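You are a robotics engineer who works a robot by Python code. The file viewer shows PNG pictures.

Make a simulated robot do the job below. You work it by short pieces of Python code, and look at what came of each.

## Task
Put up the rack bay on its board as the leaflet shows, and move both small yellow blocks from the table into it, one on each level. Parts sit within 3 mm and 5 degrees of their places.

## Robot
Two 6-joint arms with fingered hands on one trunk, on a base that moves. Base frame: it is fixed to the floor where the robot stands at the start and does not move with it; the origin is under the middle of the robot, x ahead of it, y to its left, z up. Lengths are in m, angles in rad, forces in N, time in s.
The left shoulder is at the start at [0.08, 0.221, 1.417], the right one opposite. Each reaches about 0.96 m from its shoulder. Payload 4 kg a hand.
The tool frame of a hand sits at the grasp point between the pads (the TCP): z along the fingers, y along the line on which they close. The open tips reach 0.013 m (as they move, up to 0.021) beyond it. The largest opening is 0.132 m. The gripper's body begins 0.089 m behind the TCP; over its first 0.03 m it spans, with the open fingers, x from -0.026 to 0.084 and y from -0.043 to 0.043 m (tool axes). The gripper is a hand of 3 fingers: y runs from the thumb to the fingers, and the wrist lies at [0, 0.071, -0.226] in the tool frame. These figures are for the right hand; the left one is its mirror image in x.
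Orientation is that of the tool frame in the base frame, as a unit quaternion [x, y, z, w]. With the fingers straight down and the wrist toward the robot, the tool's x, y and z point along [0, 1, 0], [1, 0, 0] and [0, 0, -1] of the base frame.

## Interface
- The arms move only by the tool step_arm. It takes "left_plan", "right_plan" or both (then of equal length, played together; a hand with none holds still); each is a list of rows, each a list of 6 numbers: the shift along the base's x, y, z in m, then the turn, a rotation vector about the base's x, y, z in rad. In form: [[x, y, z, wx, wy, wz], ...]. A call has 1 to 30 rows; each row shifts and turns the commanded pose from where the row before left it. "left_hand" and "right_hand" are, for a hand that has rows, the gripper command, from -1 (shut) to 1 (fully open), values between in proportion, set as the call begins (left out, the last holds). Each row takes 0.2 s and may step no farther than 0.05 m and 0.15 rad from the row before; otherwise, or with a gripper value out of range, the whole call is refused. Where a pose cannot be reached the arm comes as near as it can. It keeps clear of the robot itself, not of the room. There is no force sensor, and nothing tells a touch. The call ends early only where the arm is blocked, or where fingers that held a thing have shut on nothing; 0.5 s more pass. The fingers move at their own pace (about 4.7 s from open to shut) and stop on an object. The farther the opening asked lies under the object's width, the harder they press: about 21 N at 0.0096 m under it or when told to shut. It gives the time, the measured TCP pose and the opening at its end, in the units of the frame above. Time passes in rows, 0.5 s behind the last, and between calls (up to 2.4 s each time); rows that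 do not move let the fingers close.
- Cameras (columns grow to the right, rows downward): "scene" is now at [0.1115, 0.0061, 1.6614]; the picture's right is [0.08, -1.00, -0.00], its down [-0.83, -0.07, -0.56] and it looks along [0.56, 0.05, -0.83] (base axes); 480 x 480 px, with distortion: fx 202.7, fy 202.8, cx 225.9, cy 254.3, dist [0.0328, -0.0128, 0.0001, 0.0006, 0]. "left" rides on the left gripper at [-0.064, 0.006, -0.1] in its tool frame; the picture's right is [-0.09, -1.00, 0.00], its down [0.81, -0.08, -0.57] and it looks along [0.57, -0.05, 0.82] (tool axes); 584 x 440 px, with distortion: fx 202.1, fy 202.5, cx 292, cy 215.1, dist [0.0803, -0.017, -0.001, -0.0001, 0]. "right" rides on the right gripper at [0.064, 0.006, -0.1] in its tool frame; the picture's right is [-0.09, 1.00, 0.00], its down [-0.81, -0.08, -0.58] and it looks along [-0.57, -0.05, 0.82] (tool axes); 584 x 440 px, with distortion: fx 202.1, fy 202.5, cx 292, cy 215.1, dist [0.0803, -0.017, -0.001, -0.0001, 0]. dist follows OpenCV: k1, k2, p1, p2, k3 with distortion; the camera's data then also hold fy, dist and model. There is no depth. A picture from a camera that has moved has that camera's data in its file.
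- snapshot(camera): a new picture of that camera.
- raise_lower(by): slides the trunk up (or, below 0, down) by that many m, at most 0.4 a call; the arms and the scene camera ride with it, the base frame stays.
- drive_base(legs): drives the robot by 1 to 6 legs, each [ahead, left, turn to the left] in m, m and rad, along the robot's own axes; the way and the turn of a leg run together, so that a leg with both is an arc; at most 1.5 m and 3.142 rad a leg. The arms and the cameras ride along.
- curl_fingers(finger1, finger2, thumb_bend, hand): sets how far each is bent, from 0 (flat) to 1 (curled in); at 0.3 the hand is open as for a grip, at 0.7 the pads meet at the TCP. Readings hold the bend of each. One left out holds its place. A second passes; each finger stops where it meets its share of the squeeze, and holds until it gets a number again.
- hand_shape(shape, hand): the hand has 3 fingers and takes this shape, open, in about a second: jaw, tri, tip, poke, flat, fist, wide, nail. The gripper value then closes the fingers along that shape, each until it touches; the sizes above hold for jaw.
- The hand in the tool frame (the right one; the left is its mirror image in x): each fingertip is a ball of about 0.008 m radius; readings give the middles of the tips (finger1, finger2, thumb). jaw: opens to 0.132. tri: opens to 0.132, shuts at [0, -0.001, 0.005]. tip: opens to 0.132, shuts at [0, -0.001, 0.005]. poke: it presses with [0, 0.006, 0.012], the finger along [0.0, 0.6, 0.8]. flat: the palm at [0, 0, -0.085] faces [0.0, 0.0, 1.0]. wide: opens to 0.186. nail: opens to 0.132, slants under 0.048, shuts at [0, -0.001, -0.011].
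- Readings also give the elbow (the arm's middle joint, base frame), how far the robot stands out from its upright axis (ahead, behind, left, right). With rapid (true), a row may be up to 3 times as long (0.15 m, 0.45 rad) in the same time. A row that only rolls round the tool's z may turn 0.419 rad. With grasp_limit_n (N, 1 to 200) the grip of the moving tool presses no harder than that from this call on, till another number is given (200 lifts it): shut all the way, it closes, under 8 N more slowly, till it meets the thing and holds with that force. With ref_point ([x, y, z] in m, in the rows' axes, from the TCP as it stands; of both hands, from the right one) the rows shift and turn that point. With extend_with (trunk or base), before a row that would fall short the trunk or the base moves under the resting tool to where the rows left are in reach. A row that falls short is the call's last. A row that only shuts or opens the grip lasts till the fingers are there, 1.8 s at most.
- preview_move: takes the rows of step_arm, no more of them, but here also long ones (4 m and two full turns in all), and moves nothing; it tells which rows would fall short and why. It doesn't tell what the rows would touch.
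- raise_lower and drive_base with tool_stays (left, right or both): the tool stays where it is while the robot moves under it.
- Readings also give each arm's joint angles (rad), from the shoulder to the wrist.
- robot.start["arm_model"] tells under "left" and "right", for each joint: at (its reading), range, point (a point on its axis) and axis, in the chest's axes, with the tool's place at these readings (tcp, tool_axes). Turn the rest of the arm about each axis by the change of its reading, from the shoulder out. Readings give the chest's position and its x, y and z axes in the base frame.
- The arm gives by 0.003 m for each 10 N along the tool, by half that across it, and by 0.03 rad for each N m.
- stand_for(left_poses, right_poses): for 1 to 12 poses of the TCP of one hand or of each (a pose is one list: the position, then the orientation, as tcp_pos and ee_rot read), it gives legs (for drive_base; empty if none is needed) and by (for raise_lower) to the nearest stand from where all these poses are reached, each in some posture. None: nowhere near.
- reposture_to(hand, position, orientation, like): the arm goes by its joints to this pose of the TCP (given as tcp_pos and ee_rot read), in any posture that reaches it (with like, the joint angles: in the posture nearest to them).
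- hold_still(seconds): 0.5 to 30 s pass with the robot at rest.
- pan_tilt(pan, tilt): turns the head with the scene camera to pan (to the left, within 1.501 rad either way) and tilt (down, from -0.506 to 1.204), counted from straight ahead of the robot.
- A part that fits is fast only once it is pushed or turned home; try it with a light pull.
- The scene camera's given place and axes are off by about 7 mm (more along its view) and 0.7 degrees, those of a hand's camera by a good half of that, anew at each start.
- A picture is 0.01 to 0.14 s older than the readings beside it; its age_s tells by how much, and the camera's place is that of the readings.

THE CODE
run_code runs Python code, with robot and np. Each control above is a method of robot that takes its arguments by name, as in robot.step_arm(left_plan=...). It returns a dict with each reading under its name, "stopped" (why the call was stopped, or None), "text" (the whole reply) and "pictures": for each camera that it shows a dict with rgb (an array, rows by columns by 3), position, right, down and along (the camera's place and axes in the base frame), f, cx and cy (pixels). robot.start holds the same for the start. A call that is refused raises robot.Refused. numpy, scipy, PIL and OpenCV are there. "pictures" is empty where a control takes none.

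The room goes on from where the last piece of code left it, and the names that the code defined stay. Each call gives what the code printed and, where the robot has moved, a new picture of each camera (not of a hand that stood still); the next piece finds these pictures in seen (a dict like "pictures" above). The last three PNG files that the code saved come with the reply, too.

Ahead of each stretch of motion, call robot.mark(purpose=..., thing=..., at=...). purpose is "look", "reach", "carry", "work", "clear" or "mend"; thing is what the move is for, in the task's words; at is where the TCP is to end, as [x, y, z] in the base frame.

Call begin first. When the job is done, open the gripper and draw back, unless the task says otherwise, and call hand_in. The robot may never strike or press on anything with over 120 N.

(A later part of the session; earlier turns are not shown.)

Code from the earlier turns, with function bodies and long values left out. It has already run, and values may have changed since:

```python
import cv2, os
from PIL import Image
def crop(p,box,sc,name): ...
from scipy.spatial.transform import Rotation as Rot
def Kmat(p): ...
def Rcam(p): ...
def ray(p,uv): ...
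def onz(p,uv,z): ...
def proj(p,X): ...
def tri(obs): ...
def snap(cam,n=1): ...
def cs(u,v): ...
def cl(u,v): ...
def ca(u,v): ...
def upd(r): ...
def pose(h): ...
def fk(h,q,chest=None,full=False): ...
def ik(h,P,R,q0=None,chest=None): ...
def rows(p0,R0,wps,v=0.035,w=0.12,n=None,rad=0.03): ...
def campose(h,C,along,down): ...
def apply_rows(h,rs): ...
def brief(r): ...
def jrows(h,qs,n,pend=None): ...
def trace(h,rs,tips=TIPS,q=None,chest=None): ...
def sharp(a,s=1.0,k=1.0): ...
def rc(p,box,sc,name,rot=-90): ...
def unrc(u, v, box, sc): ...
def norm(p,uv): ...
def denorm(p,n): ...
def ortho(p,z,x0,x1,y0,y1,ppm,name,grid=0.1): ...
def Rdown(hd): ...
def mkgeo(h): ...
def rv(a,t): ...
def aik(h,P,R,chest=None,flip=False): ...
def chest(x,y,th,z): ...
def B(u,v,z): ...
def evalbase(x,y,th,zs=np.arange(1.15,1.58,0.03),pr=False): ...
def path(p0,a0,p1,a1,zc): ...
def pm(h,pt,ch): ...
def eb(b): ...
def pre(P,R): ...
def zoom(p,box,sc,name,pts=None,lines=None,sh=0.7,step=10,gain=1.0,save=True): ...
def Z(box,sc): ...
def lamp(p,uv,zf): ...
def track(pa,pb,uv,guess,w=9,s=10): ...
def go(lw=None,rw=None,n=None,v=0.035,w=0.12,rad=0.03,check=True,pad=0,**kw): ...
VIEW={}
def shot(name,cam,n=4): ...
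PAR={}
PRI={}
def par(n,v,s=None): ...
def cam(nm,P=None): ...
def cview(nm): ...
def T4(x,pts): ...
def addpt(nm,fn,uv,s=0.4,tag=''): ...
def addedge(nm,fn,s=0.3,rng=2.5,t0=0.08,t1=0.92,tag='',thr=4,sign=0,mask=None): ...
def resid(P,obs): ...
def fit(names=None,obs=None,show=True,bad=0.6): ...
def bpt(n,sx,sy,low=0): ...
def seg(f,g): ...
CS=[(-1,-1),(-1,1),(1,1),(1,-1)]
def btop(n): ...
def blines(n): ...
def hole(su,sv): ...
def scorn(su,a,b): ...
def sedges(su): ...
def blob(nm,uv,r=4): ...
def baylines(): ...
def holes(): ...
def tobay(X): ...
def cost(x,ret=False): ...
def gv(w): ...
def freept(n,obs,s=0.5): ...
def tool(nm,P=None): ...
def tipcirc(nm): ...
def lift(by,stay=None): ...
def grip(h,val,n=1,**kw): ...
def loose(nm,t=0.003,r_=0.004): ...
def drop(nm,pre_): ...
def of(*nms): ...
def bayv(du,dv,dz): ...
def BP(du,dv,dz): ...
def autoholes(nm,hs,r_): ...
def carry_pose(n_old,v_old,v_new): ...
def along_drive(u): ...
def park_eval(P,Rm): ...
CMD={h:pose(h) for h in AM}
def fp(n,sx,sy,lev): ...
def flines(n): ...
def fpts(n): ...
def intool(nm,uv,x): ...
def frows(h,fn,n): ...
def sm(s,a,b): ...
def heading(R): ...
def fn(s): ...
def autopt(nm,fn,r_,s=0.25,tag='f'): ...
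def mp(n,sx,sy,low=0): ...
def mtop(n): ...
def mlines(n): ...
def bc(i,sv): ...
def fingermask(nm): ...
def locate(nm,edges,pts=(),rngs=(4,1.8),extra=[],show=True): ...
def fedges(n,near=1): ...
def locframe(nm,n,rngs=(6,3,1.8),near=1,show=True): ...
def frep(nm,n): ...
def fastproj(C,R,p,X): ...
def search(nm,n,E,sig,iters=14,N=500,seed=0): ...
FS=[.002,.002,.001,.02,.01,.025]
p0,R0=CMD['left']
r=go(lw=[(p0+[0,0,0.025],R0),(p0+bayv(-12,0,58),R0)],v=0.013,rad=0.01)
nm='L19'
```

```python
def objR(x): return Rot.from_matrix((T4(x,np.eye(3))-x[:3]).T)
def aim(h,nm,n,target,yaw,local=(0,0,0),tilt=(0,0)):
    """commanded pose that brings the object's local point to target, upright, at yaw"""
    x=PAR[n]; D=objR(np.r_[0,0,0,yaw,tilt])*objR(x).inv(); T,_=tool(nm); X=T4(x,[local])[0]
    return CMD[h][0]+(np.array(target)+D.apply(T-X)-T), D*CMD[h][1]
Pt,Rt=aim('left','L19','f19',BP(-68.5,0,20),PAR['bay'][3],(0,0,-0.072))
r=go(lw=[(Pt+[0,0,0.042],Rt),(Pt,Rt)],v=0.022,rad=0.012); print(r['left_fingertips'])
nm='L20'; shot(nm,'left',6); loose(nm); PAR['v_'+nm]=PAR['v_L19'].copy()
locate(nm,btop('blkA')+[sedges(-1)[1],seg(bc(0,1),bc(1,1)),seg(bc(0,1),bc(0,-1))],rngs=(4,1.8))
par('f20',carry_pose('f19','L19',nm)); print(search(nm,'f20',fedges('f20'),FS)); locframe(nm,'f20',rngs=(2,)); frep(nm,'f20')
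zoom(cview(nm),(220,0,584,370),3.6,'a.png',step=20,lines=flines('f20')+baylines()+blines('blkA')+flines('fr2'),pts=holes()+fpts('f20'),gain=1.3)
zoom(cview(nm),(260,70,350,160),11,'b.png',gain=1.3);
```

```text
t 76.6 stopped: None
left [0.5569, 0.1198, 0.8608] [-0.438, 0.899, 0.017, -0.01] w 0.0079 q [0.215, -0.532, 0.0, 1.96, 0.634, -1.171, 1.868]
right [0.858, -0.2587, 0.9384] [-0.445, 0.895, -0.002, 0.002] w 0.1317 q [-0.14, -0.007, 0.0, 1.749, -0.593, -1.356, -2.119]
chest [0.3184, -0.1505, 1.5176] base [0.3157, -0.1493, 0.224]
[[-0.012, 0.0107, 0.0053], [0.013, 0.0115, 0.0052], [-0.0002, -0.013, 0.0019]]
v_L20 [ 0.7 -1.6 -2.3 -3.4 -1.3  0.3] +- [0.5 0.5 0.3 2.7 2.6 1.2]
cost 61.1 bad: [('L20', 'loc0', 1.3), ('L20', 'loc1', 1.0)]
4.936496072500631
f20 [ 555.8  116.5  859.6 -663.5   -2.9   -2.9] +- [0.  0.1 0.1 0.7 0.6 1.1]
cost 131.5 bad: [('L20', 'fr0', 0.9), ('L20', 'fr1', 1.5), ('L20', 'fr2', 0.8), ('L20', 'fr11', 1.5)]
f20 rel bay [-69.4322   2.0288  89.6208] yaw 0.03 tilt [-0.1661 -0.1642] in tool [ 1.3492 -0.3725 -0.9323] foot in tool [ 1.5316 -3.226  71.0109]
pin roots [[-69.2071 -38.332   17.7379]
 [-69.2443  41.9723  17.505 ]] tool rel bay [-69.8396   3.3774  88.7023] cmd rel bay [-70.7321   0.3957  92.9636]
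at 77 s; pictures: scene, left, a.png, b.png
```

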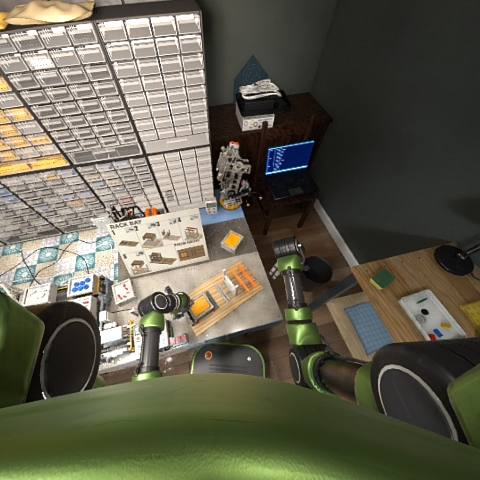

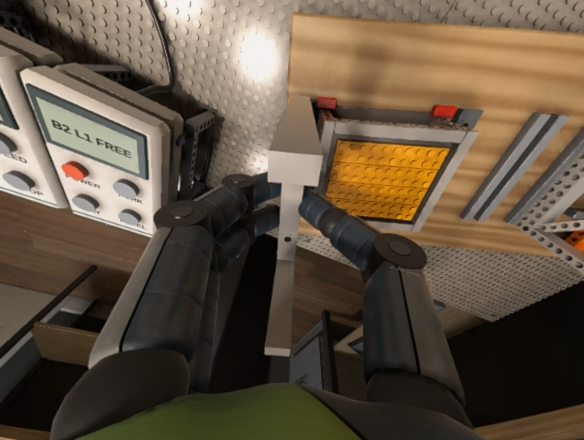

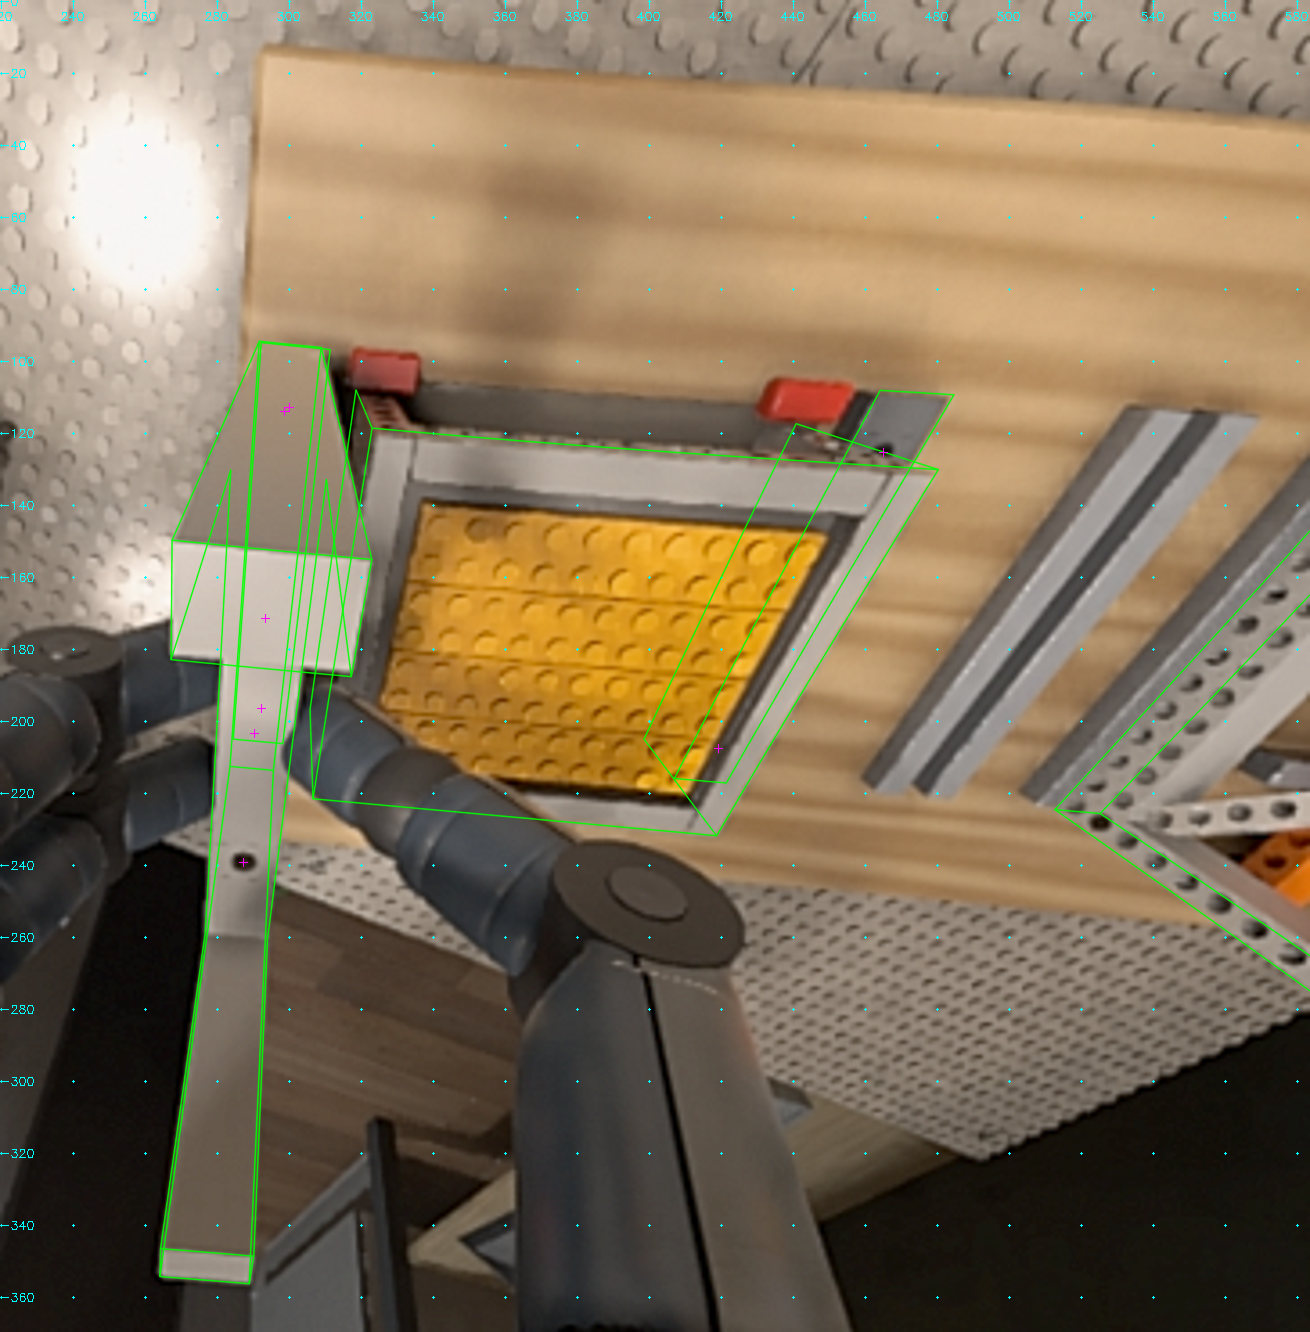

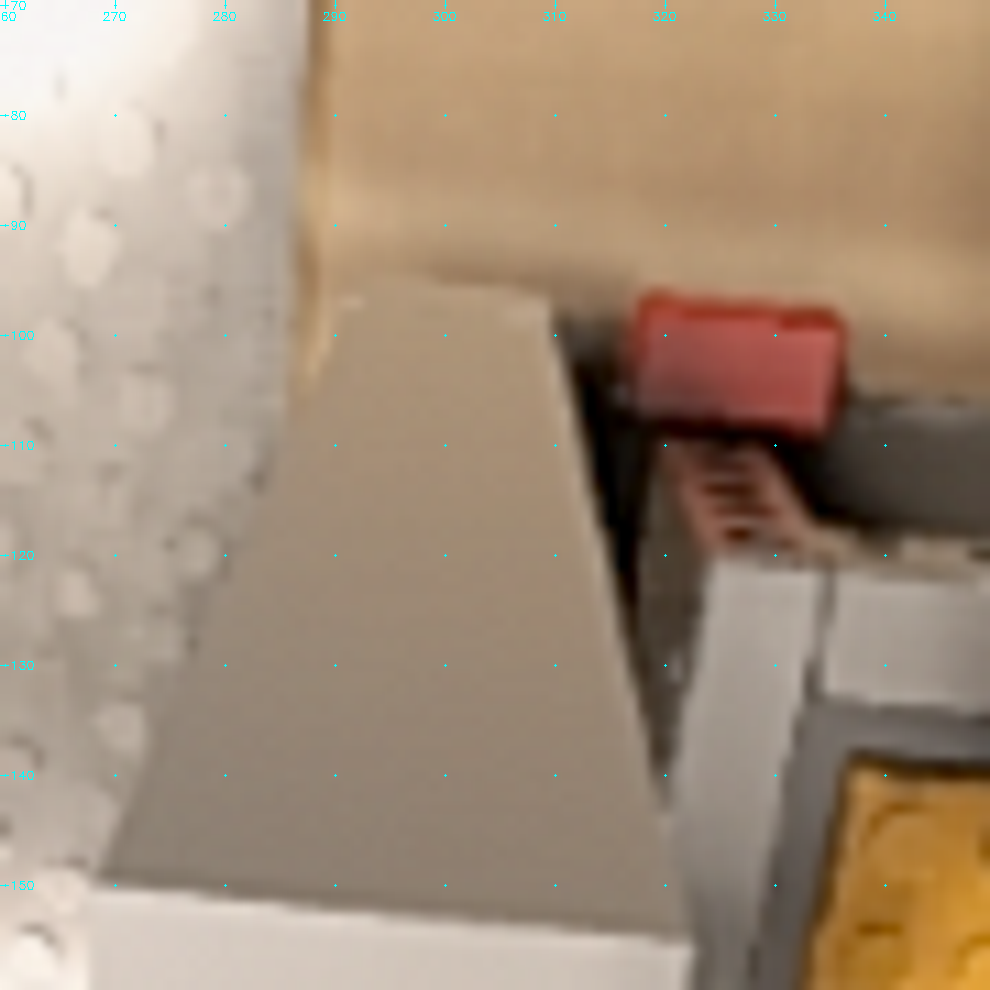

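```python
par('ydim',[0.040,0.032,0.0],0.002); par('rdim',[0.130,0.003,0.011,0.052,0.0,0.176],0.002)
def yp(n,sx,sy): return lambda P:T4(P[n],[[sx*P['ydim'][0],sy*P['ydim'][1],P['ydim'][2]]])[0]
def yedges(n): return [seg(yp(n,*CS[i]),yp(n,*CS[(i+1)%4])) for i in range(4)]
def rp(side,k,sv,w=0): return lambda P:T4(P['bay'],[[P['rdim'][5*w]+side*P['rdim'][k],sv*P['rdim'][3],P['rdim'][4]]])[0]
def redges(w=0): return [seg(rp(s,k,-1,w),rp(s,k,1,w)) for s in (-1,1) for k in (1,2)]+[seg(rp(s,1,sv,w),rp(s,2,sv,w)) for s in (-1,1) for sv in (-1,1)]
def polymask(*polys):
    M=np.ones((440,584),np.uint8)
    for q in polys: cv2.fillPoly(M,[np.int32(q)],0)
    M=cv2.erode(M,np.ones((7,7)))
    return lambda uv:M[np.clip(uv[:,1],0,439).astype(int),np.clip(uv[:,0],0,583).astype(int)]>0
FING_L=[[(283,168),(250,173),(222,174),(215,186),(190,199),(153,205),(135,260),(85,360),(40,440),(260,440),(225,262),(283,232)],[(297,190),(316,190),(345,207),(380,232),(428,240),(470,440),(350,440),(365,272),(325,235),(297,215)]]
def heldmask(nm,n):
    X=np.array([fp(n,sx,1,l)(PAR) for sx in (-1,1) for l in ('top','topi','bot')]); Y=np.array([fp(n,sx,sy,l)(PAR) for sx in (-1,1) for sy,l in ((1,'rung'),(-1,'top'),(-1,'bot'))])
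    return polymask(*FING_L,*[cv2.convexHull(np.float32(proj(cview(nm),Q))).reshape(-1,2) for Q in (X,Y)])
BRD=[seg(bc(0,1),bc(1,1)),seg(bc(0,1),bc(0,-1)),seg(bc(0,-1),bc(1,-1))]
def locate(nm,edges,pts=(),rngs=(3,1.8),extra=[],show=True,mask=None,signed=()):
    for rng_ in rngs:
        drop(nm,'loc')
        for fn_,r_ in pts: autopt(nm,fn_,r_,tag='locp')
        for i,e in enumerate(edges): addedge(nm,e,tag='loc%d'%i,rng=rng_,t0=.1,t1=.9,mask=mask)
        for i,(e,s) in enumerate(signed): addedge(nm,e,tag='locs%d'%i,rng=rng_,t0=.1,t1=.9,mask=mask,sign=s)
        fit(names=['v_'+nm]+extra,obs=[o for o in of(nm) if not o[5].startswith('fr')],show=show and rng_==rngs[-1])
for n_ in ('L13','L15','L16'):
    for i,e in enumerate(yedges('blkA')): addedge(n_,e,tag='y%d'%i,rng=2.5)
for n_ in ('L5','L8'):
    for i,e in enumerate(yedges('blk1')): addedge(n_,e,tag='y%d'%i,rng=2.5)
for n_ in ('L11','L13','L15'):
    for i,e in enumerate(BRD): addedge(n_,e,tag='brd%d'%i,rng=2.5,t0=.02,t1=.98,mask=lambda uv:uv[:,1]<150)
fit(names=['ydim','blkA','brd'],show=['ydim','blkA','brd'],bad=1.0)
locate('L19',sedges(1)+yedges('blkA')+[mtop('bm2')[2],mtop('bm1')[2],BRD[0],redges()[5],redges()[7]]+[btop('blkA')[i] for i in (0,2,3)],[(hole(1,1),5.5),(fp('fr2',0,1,'hole'),6),(fp('fr2',0,-1,'hole'),4.5)],mask=heldmask('L19','f19'))
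def E20(): return yedges('blkA')+[btop('blkA')[2],btop('blkA')[3],sedges(1)[1],BRD[0],BRD[1]]+redges()
locate('L20',E20(),mask=heldmask('L20','f20'))
drop('L20','fr'); drop('L18','fr'); drop('L19','fr11')
fit(show=['he_left','bay','sdim','fdim','ydim','rdim','brd','blkA','v_L19','v_L20'],bad=0.75)
PAR['f20']=carry_pose('f19','L19','L20'); frep('L20','f20')
nm='L20'
zoom(cview(nm),(260,80,584,250),4.6,'a.png',step=20,lines=flines('f20')+baylines()+blines('blkA')+[e(PAR) for e in E20()],pts=holes()+fpts('f20'),gain=1.3)
d=np.abs(VIEW['L20']['rgb'].astype(int)-VIEW['L19']['rgb']); Image.fromarray(np.hstack([zoom(VIEW[k],(260,85,330,250),6,'',save=False) for k in ('L19','L20')])).save('b.png')
```

```text
ydim [39.9 31.9 -0.6] +- [0.  0.  0.1]
blkA [ 608.7   72.4  808.3 -666.6] +- [0.  0.  0.1 1.2]
brd [-81.6 316.6  98.6  -9.1] +- [0.1 0.5 0.1 0.3]
cost 1024.3 bad: [('L0', 'foot', 1.1), ('L11', 'bc', 1.4), ('L16', 'm', 1.1), ('L17', 'c', 1.2), ('L17', 'c', 1.1), ('L17', 'c', 1.4), ('L17', 'c', 2.0), ('L17', 'c', 2.2), ('L18', 'fr11', 1.6), ('L19', 'fr11', 1.6), ('L20', 'loc0', 1.3), ('L20', 'loc1', 1.0), ('L20', 'fr1', 1.5), ('L20', 'fr11', 1.5), ('L11', 'brd1', 1.3), ('L13', 'brd1', 1.1), ('L15', 'brd1', 1.2)]
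v_L19 [ 0.7 -0.6 -1.7  0.8 -0.8 -3.1] +- [0.3 0.4 0.2 2.  1.3 0.4]
cost 30.0 bad: []
v_L20 [  0.5   0.7  -2.3 -11.3  -2.1  -0. ] +- [0.3 0.3 0.2 1.5 1.5 0.9]
cost 68.2 bad: [('L20', 'loc7', 0.7)]
code25:62: RuntimeWarning: invalid value encountered in sqrt
  PAR.update({k:v.copy() for k,v in unp(s.x).items()}); sd=np.sqrt(np.diag(np.linalg.pinv(s.jac.T@s.jac)))
he_left [ 2.3  0.7 -3.2 -0.3 -6.8  8.1] +- [0.5 0.7 0.9 1.2 1.6 1.8]
bay [ 609.    72.2  770.1 -664.1] +- [0.6 0.6 1.2 2.2]
sdim [67.9 40.1  7.7 52. ] +- [0.1 0.1 0.  0.1]
blkA [ 608.4   72.5  808.8 -666.6] +- [0.6 0.6 1.1 2.4]
fdim [ 6.2 51.8 56.1 72.4 24.  -4.1 44. ] +- [0.  0.1 0.1 2.3 0.1 0.1 0.1]
brd [-81.7 316.9  98.9  -9.7] +- [0.2 0.8 0.2 0.3]
v_L19 [ 0.  -0.4 -1.2  0.1 -1.5 -2.2] +- [1.  1.1 0.5 2.4 1.8 1.2]
v_L20 [ 0.5  0.2 -1.6 -7.4  0.3 -0.9] +- [1.  1.1 0.6 2.2 2.5 1.5]
ydim [39.8 31.9 -0.5] +- [0.1 0.1 0.1]
rdim [128.7   3.   11.3  51.9   0.8 176. ] +- [1.4 0.1 0.2 0.2 1.4 2. ]
cost 741.9 bad: [('L0', 'foot', 1.1), ('L11', 'bc', 1.4), ('L12', 'b0', 0.8), ('L13', 's1', 0.8), ('L16', 'f', 0.9), ('L16', 'fe', 0.8), ('L16', 'm', 1.1), ('R15', 'm', 0.8), ('L0', 'brd', 0.9), ('L17', 'c', 1.1), ('L17', 'c', 0.9), ('L17', 'c', 1.5), ('L17', 'c', 1.3), ('L19', 'fr9', 0.8), ('L11', 'brd1', 1.4), ('L13', 'brd1', 1.1), ('L15', 'brd1', 1.2)]
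f20 rel bay [-70.162    3.1482  90.4082] yaw -0.07 tilt [-0.4542 -0.2021] in tool [ 1.1703 -0.6189 -0.8777] foot in tool [ 1.4172 -3.4369 71.0667]
pin roots [[-69.9576 -37.5595  18.3598]
 [-69.8574  42.7079  17.7235]] tool rel bay [-70.8114   4.3149  89.5478] cmd rel bay [-70.451    0.4708  92.7949]
at 77 s; pictures: a.png, b.png
```

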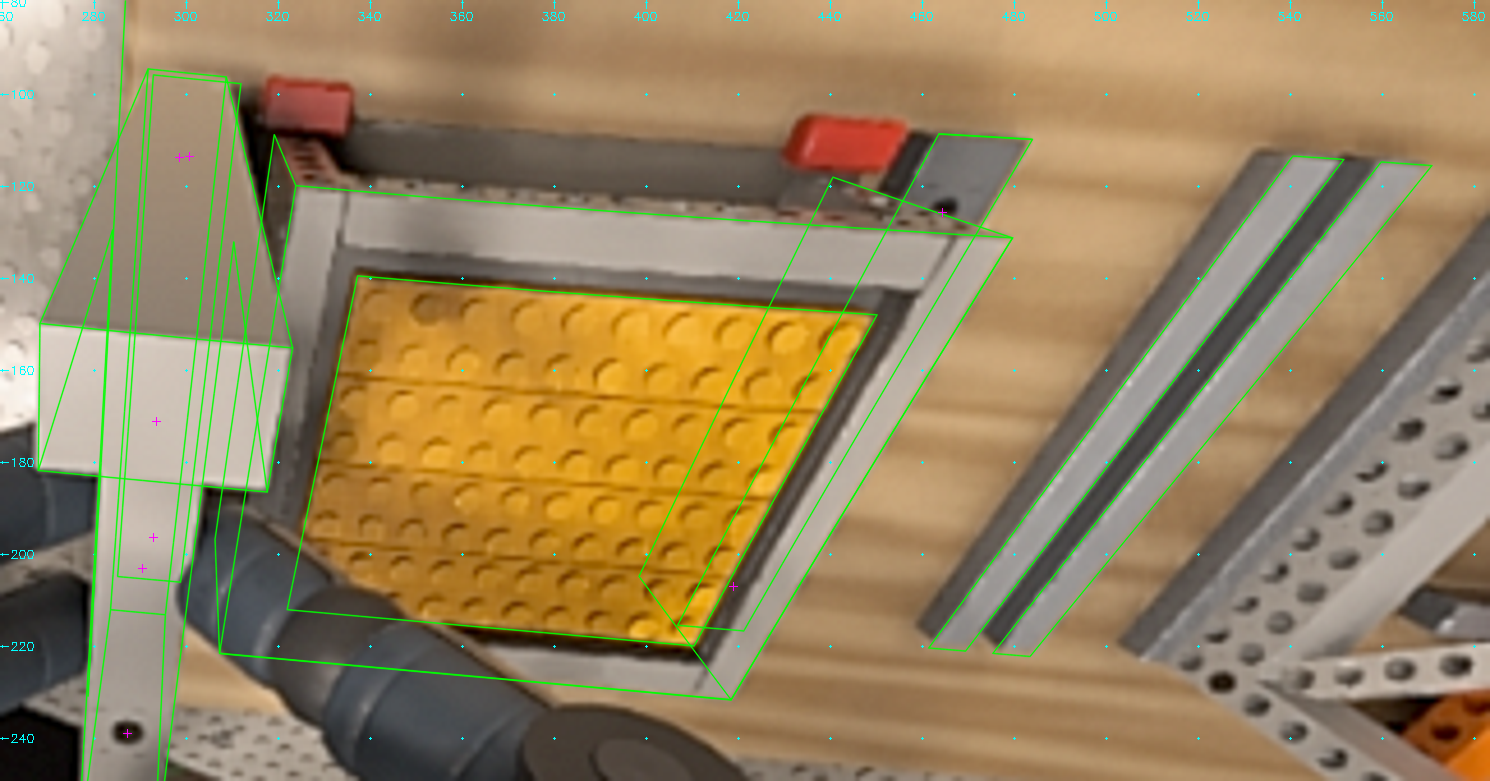

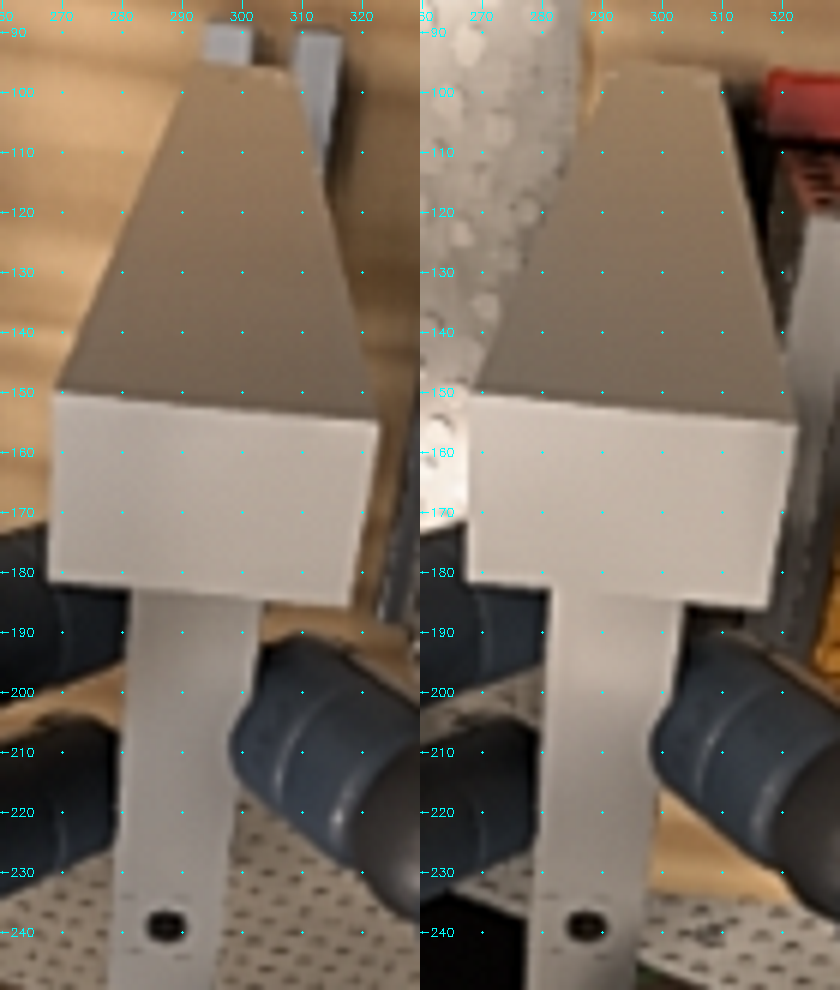

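```python
PRI['rdim']=(PRI['rdim'][0],np.array([.002,.002,.002,.002,.0002,.002]))
LAST={}
def fcheck(nm,n,prev,pn,E,pts=(),refit=False,box=(260,80,420,200),sc=8,name='a.png'):
    shot(nm,'left',8); loose(nm); PAR['v_'+nm]=PAR['v_'+prev].copy(); PRI['v_'+nm]=(PAR['v_'+prev].copy(),np.array([.002]*3+[.003]*3))
    par(n,carry_pose(pn,prev,nm)); locate(nm,E,pts,rngs=(3.5,2,1.5),mask=heldmask(nm,n)); par(n,carry_pose(pn,prev,nm))
    if refit: print(search(nm,n,fedges(n),FS)); locframe(nm,n,rngs=(1.6,))
    frep(nm,n)
    a=zoom(cview(nm),box,sc*0.6,'',step=10,lines=flines(n)+baylines()+[e(PAR) for e in E],pts=holes()+fpts(n),gain=1.3,save=False); b_=zoom(cview(nm),box,sc*0.6,'',step=10,gain=1.3,save=False)
    Image.fromarray(np.hstack([a,b_])).save(name); zoom(cview(nm),(275,82,340,125),16,'b.png',gain=1.4,step=5)
Pt,Rt=aim('left','L20','f20',BP(-68,0,10),PAR['bay'][3],(0,0,-0.072),tilt=(-0.003,0))
r=go(lw=[(Pt,Rt)],n=3,pad=1)
fcheck('L21','f21','L20','f20',E20())
```

```text
t 77.7 stopped: None
left [0.5558, 0.1116, 0.8544] [-0.438, 0.899, 0.022, -0.008] w 0.008 q [0.176, -0.534, 0.0, 1.941, 0.623, -1.129, 1.888]
right [0.8579, -0.2588, 0.9385] [-0.445, 0.895, -0.002, 0.002] w 0.1317 q [-0.14, -0.007, 0.0, 1.749, -0.593, -1.356, -2.119]
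chest [0.3182, -0.1506, 1.5176] base [0.3157, -0.1493, 0.224]
v_L21 [ 1.   0.9 -1.3 -7.5  0.9 -2.3] +- [0.2 0.2 0.2 1.2 1.2 0.8]
cost 35.7 bad: []
f21 rel bay [-67.1367  -0.855   83.4742] yaw -0.12 tilt [-0.3638  0.1825] in tool [ 1.1682 -0.6155 -0.8791] foot in tool [ 1.415  -3.4334 71.0653]
pin roots [[-67.4551 -41.4481  11.3616]
 [-67.2814  38.8201  10.8519]] tool rel bay [-67.7874   0.3116  82.6185] cmd rel bay [-68.2934  -2.458   84.3945]
at 78 s; pictures: scene, left, a.png, b.png
```

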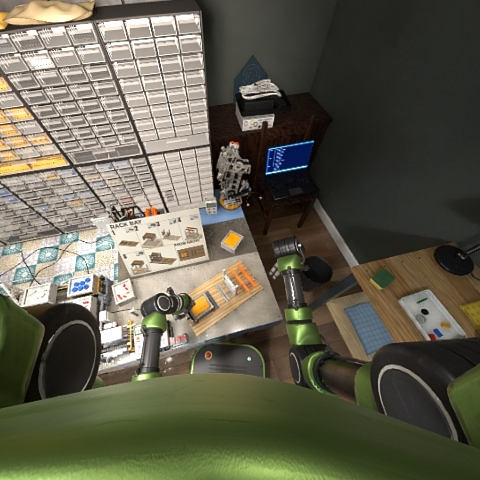

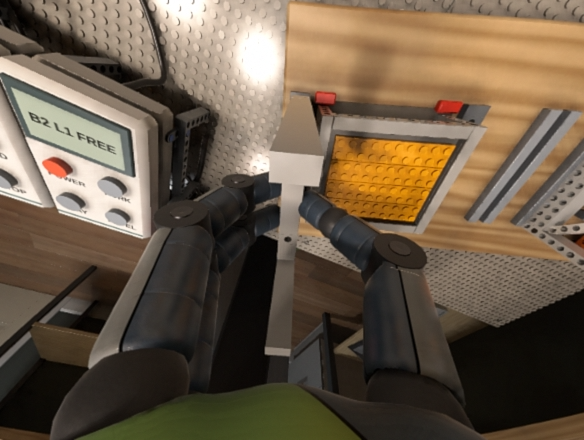

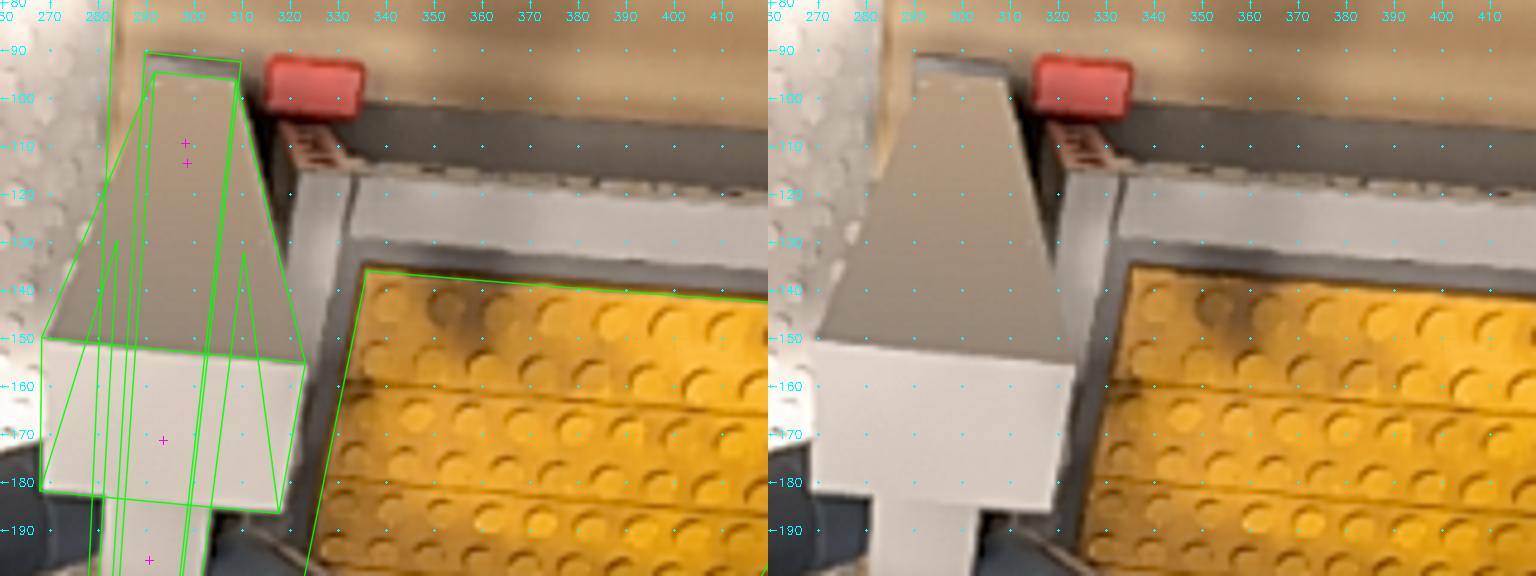

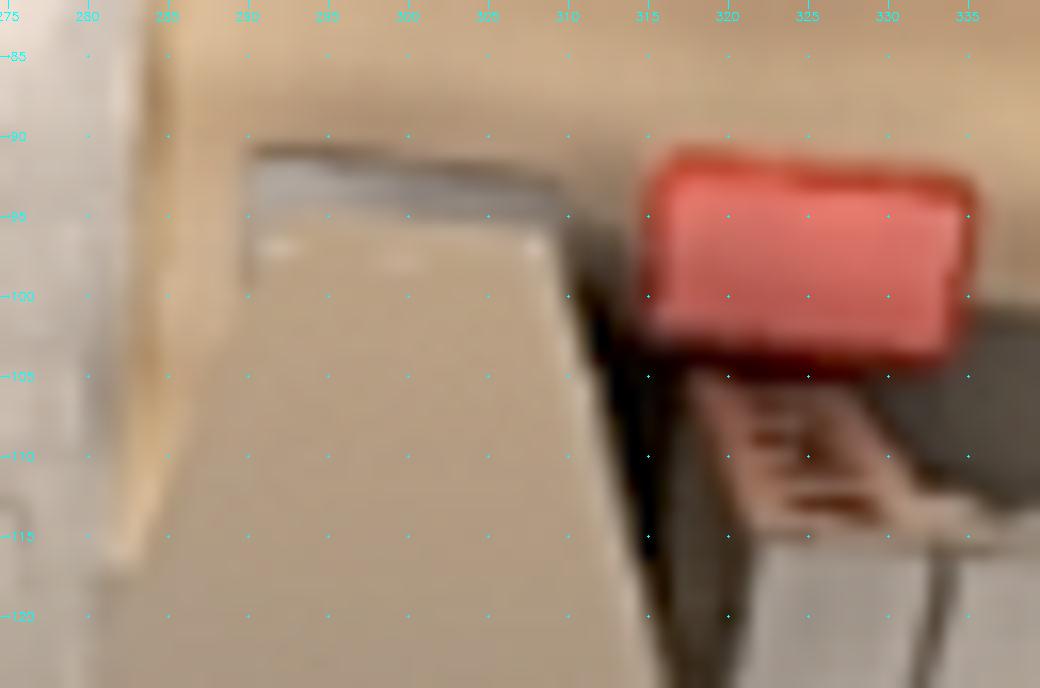

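```python
def E21(): return E20()+[sedges(-1)[1]]
Pt,Rt=aim('left','L21','f21',BP(-68,0,8.7),PAR['bay'][3],(0,0,-0.072),tilt=(-0.004,0.001))
r=go(lw=[(Pt,Rt)],n=1,pad=1,check=False)
fcheck('L22','f22','L21','f21',E21())
```

```text
t 78.3 stopped: None
left [0.5554, 0.1149, 0.8509] [-0.442, 0.897, 0.022, -0.005] w 0.008 q [0.18, -0.534, 0.0, 1.932, 0.625, -1.114, 1.883]
right [0.858, -0.2588, 0.9385] [-0.445, 0.895, -0.002, 0.002] w 0.1317 q [-0.14, -0.007, 0.0, 1.749, -0.593, -1.356, -2.119]
chest [0.3183, -0.1506, 1.5176] base [0.3157, -0.1493, 0.224]
v_L22 [ 1.6  1.5 -1.  -9.5  2.5 -1.5] +- [0.2 0.2 0.2 1.2 1.2 0.8]
cost 45.1 bad: []
f22 rel bay [-67.2828   0.6902  81.0833] yaw 0.29 tilt [-0.0514  0.0346] in tool [ 1.1778 -0.6165 -0.8831] foot in tool [ 1.4247 -3.4344 71.0613]
pin roots [[-67.1212 -39.5094   8.7501]
 [-67.5312  40.7595   8.6781]] tool rel bay [-67.9409   1.8663  80.2284] cmd rel bay [-69.0853  -1.3144  81.621 ]
at 78 s; pictures: scene, a.png, b.png
```

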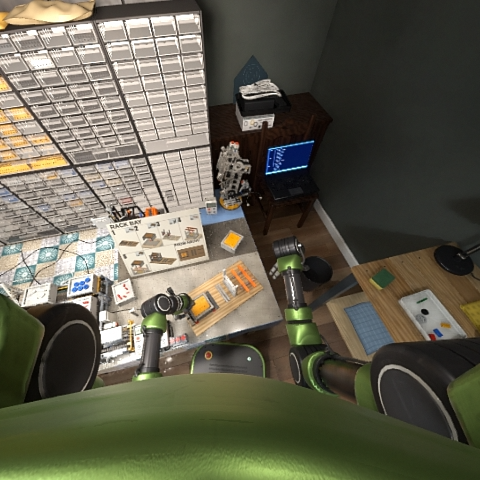

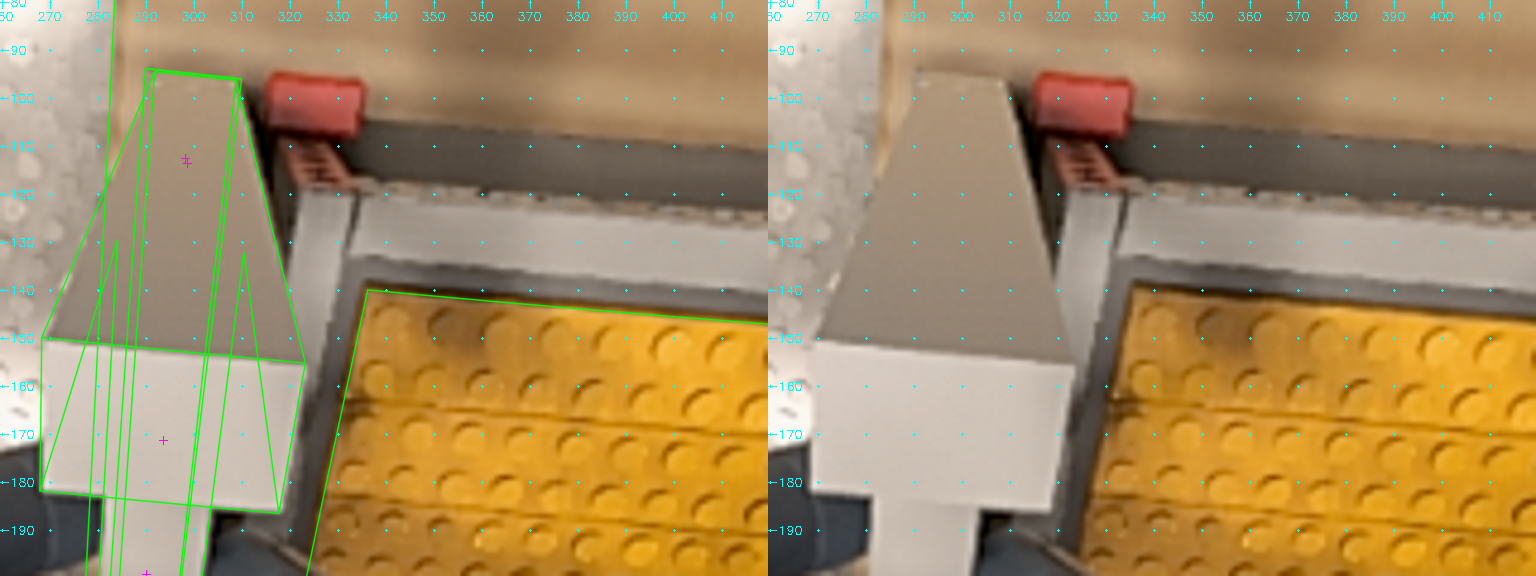

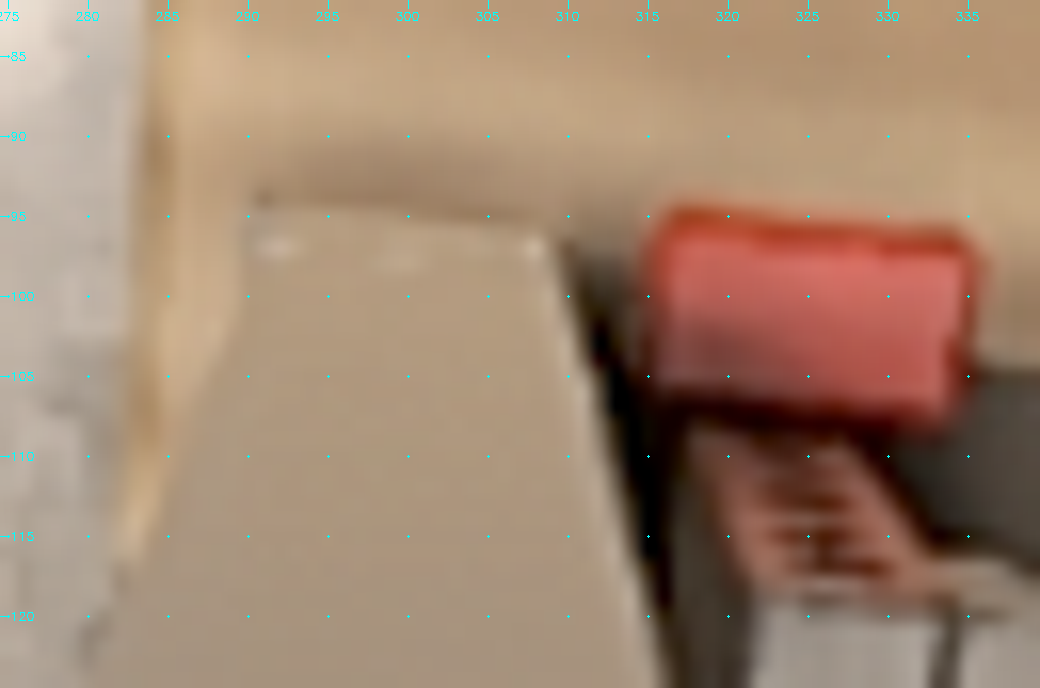

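```python
def nudge(h,du,dv,dz,n=1,pad=1,**kw):
    p0,R0=CMD[h]; return go(**{h[0]+'w':[(p0+bayv(du,dv,dz),R0)]},n=n,pad=pad,check=False,**kw)
robot.mark(purpose='work',thing='side frame (first), pins into the socket',at=BP(-68,0,72).tolist())
r=nudge('left',-0.5,-0.4,-4.5,n=3); print(r['left_fingertips'])
fcheck('L23','f23','L22','f22',E20(),refit=True)
```

```text
t 79.3 stopped: None
left [0.555, 0.114, 0.8458] [-0.444, 0.896, 0.021, -0.004] w 0.0079 q [0.185, -0.534, 0.0, 1.918, 0.632, -1.105, 1.868]
right [0.8579, -0.2588, 0.9385] [-0.445, 0.895, -0.002, 0.002] w 0.1317 q [-0.14, -0.007, 0.0, 1.749, -0.593, -1.356, -2.119]
chest [0.3182, -0.1507, 1.5176] base [0.3157, -0.1493, 0.224]
[[-0.012, 0.0107, 0.0053], [0.013, 0.0115, 0.0052], [-0.0002, -0.013, 0.0019]]
v_L23 [-0.   0.9 -0.9 -8.4  2.6 -6.4] +- [0.2 0.2 0.2 1.1 1.2 0.9]
cost 47.1 bad: [('L23', 'loc14', 0.7)]
4.927528493379678
f23 [ 554.8  114.7  846.8 -665.5    0.3  -11.5] +- [0.  0.  0.1 0.6 0.6 0.8]
cost 36.7 bad: []
f23 rel bay [-68.8673   0.0776  76.6084] yaw -0.08 tilt [ 0.0163 -0.6582] in tool [ 1.1449 -0.6442 -0.939 ] foot in tool [ 1.3014 -4.2545 70.9702]
pin roots [[-68.0891 -40.0378   4.2325]
 [-67.9826  40.2321   4.2554]] tool rel bay [-69.5544   1.2205  75.6977] cmd rel bay [-69.5853  -1.7144  77.121 ]
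at 79 s; pictures: scene, left, a.png, b.png
```

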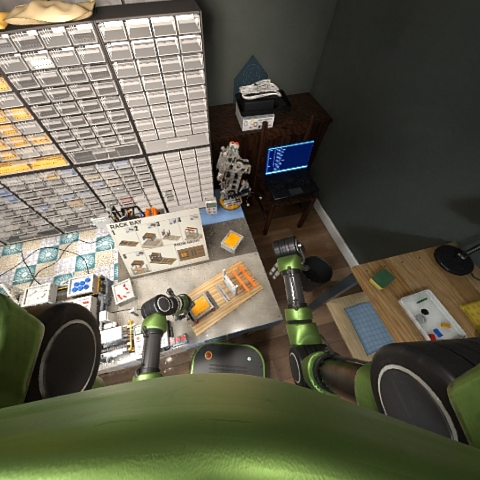

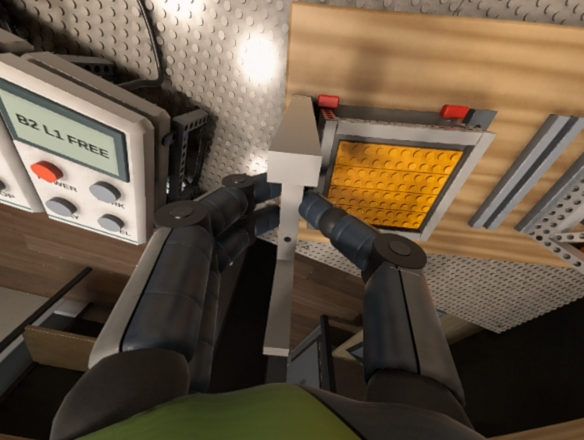

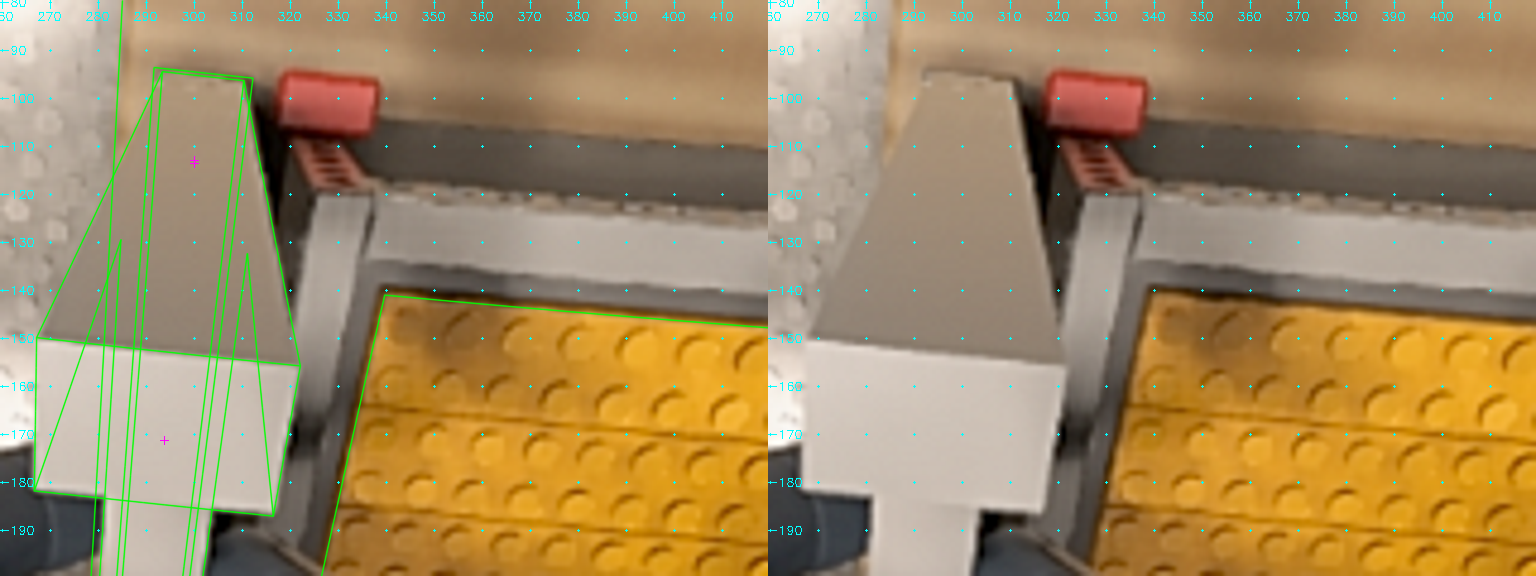

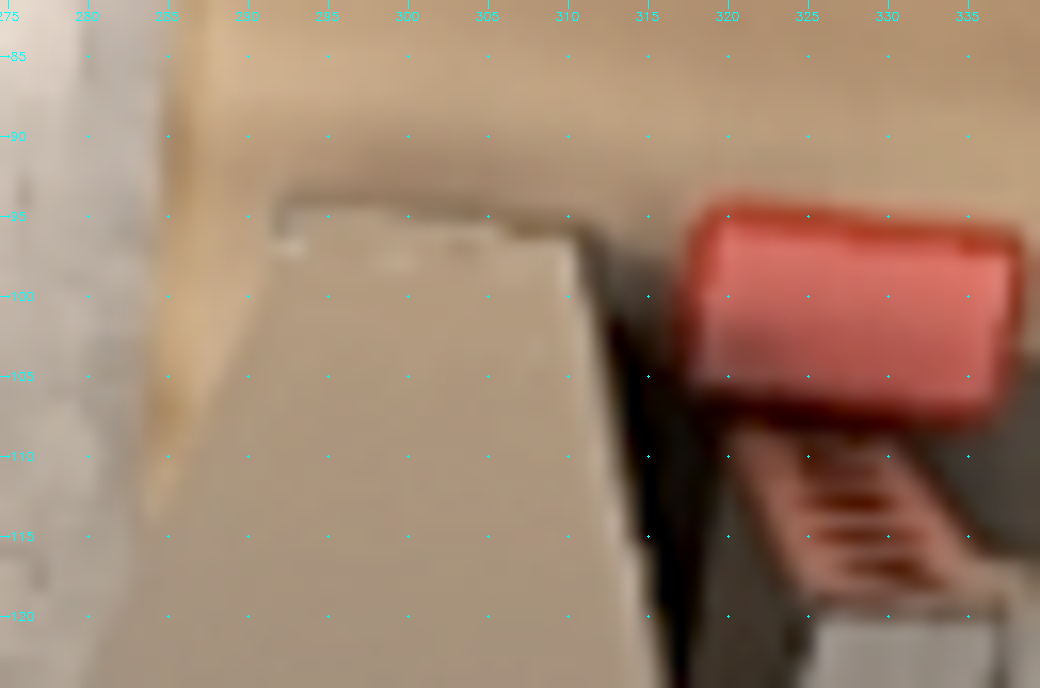

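```python
r=nudge('left',0.7,0,-8.5,n=4); print(r['left_fingertips'],r['chest axes'])
fcheck('L24','f24','L23','f23',E20(),refit=True)
```

```text
t 80.4 stopped: None
left [0.5554, 0.114, 0.8401] [-0.444, 0.896, 0.022, -0.003] w 0.008 q [0.183, -0.531, 0.0, 1.897, 0.637, -1.089, 1.857]
right [0.8579, -0.259, 0.9384] [-0.445, 0.895, -0.002, 0.002] w 0.1317 q [-0.14, -0.007, 0.0, 1.749, -0.593, -1.354, -2.119]
chest [0.3181, -0.151, 1.5177] base [0.3157, -0.1493, 0.224]
[[-0.012, 0.0107, 0.0053], [0.013, 0.0115, 0.0052], [-0.0002, -0.013, 0.0019]] [[0.9761, 0.2174, -0.0009], [-0.2174, 0.9761, 0.0002], [0.0009, 0.0, 1.0]]
v_L24 [ 0.8  1.4 -1.5 -8.5  2.2 -4.8] +- [0.2 0.2 0.2 1.1 1.2 1. ]
cost 47.2 bad: [('L24', 'loc14', 0.7)]
4.9373758197622255
f24 [ 555.6  114.2  841.3 -666.8   -6.5   -3.9] +- [0.  0.  0.1 0.6 0.6 0.8]
cost 35.7 bad: []
f24 rel bay [-67.9434   0.1614  71.16  ] yaw -0.15 tilt [-0.3697 -0.2249] in tool [ 1.1295 -0.6996 -1.3055] foot in tool [ 1.9752 -3.6756 70.628 ]
pin roots [[-67.7694 -40.4403  -0.9482]
 [-67.5518  39.8277  -1.4662]] tool rel bay [-68.6977   1.2935  69.8876] cmd rel bay [-68.8853  -1.7144  68.621 ]
at 80 s; pictures: scene, left, a.png, b.png
```

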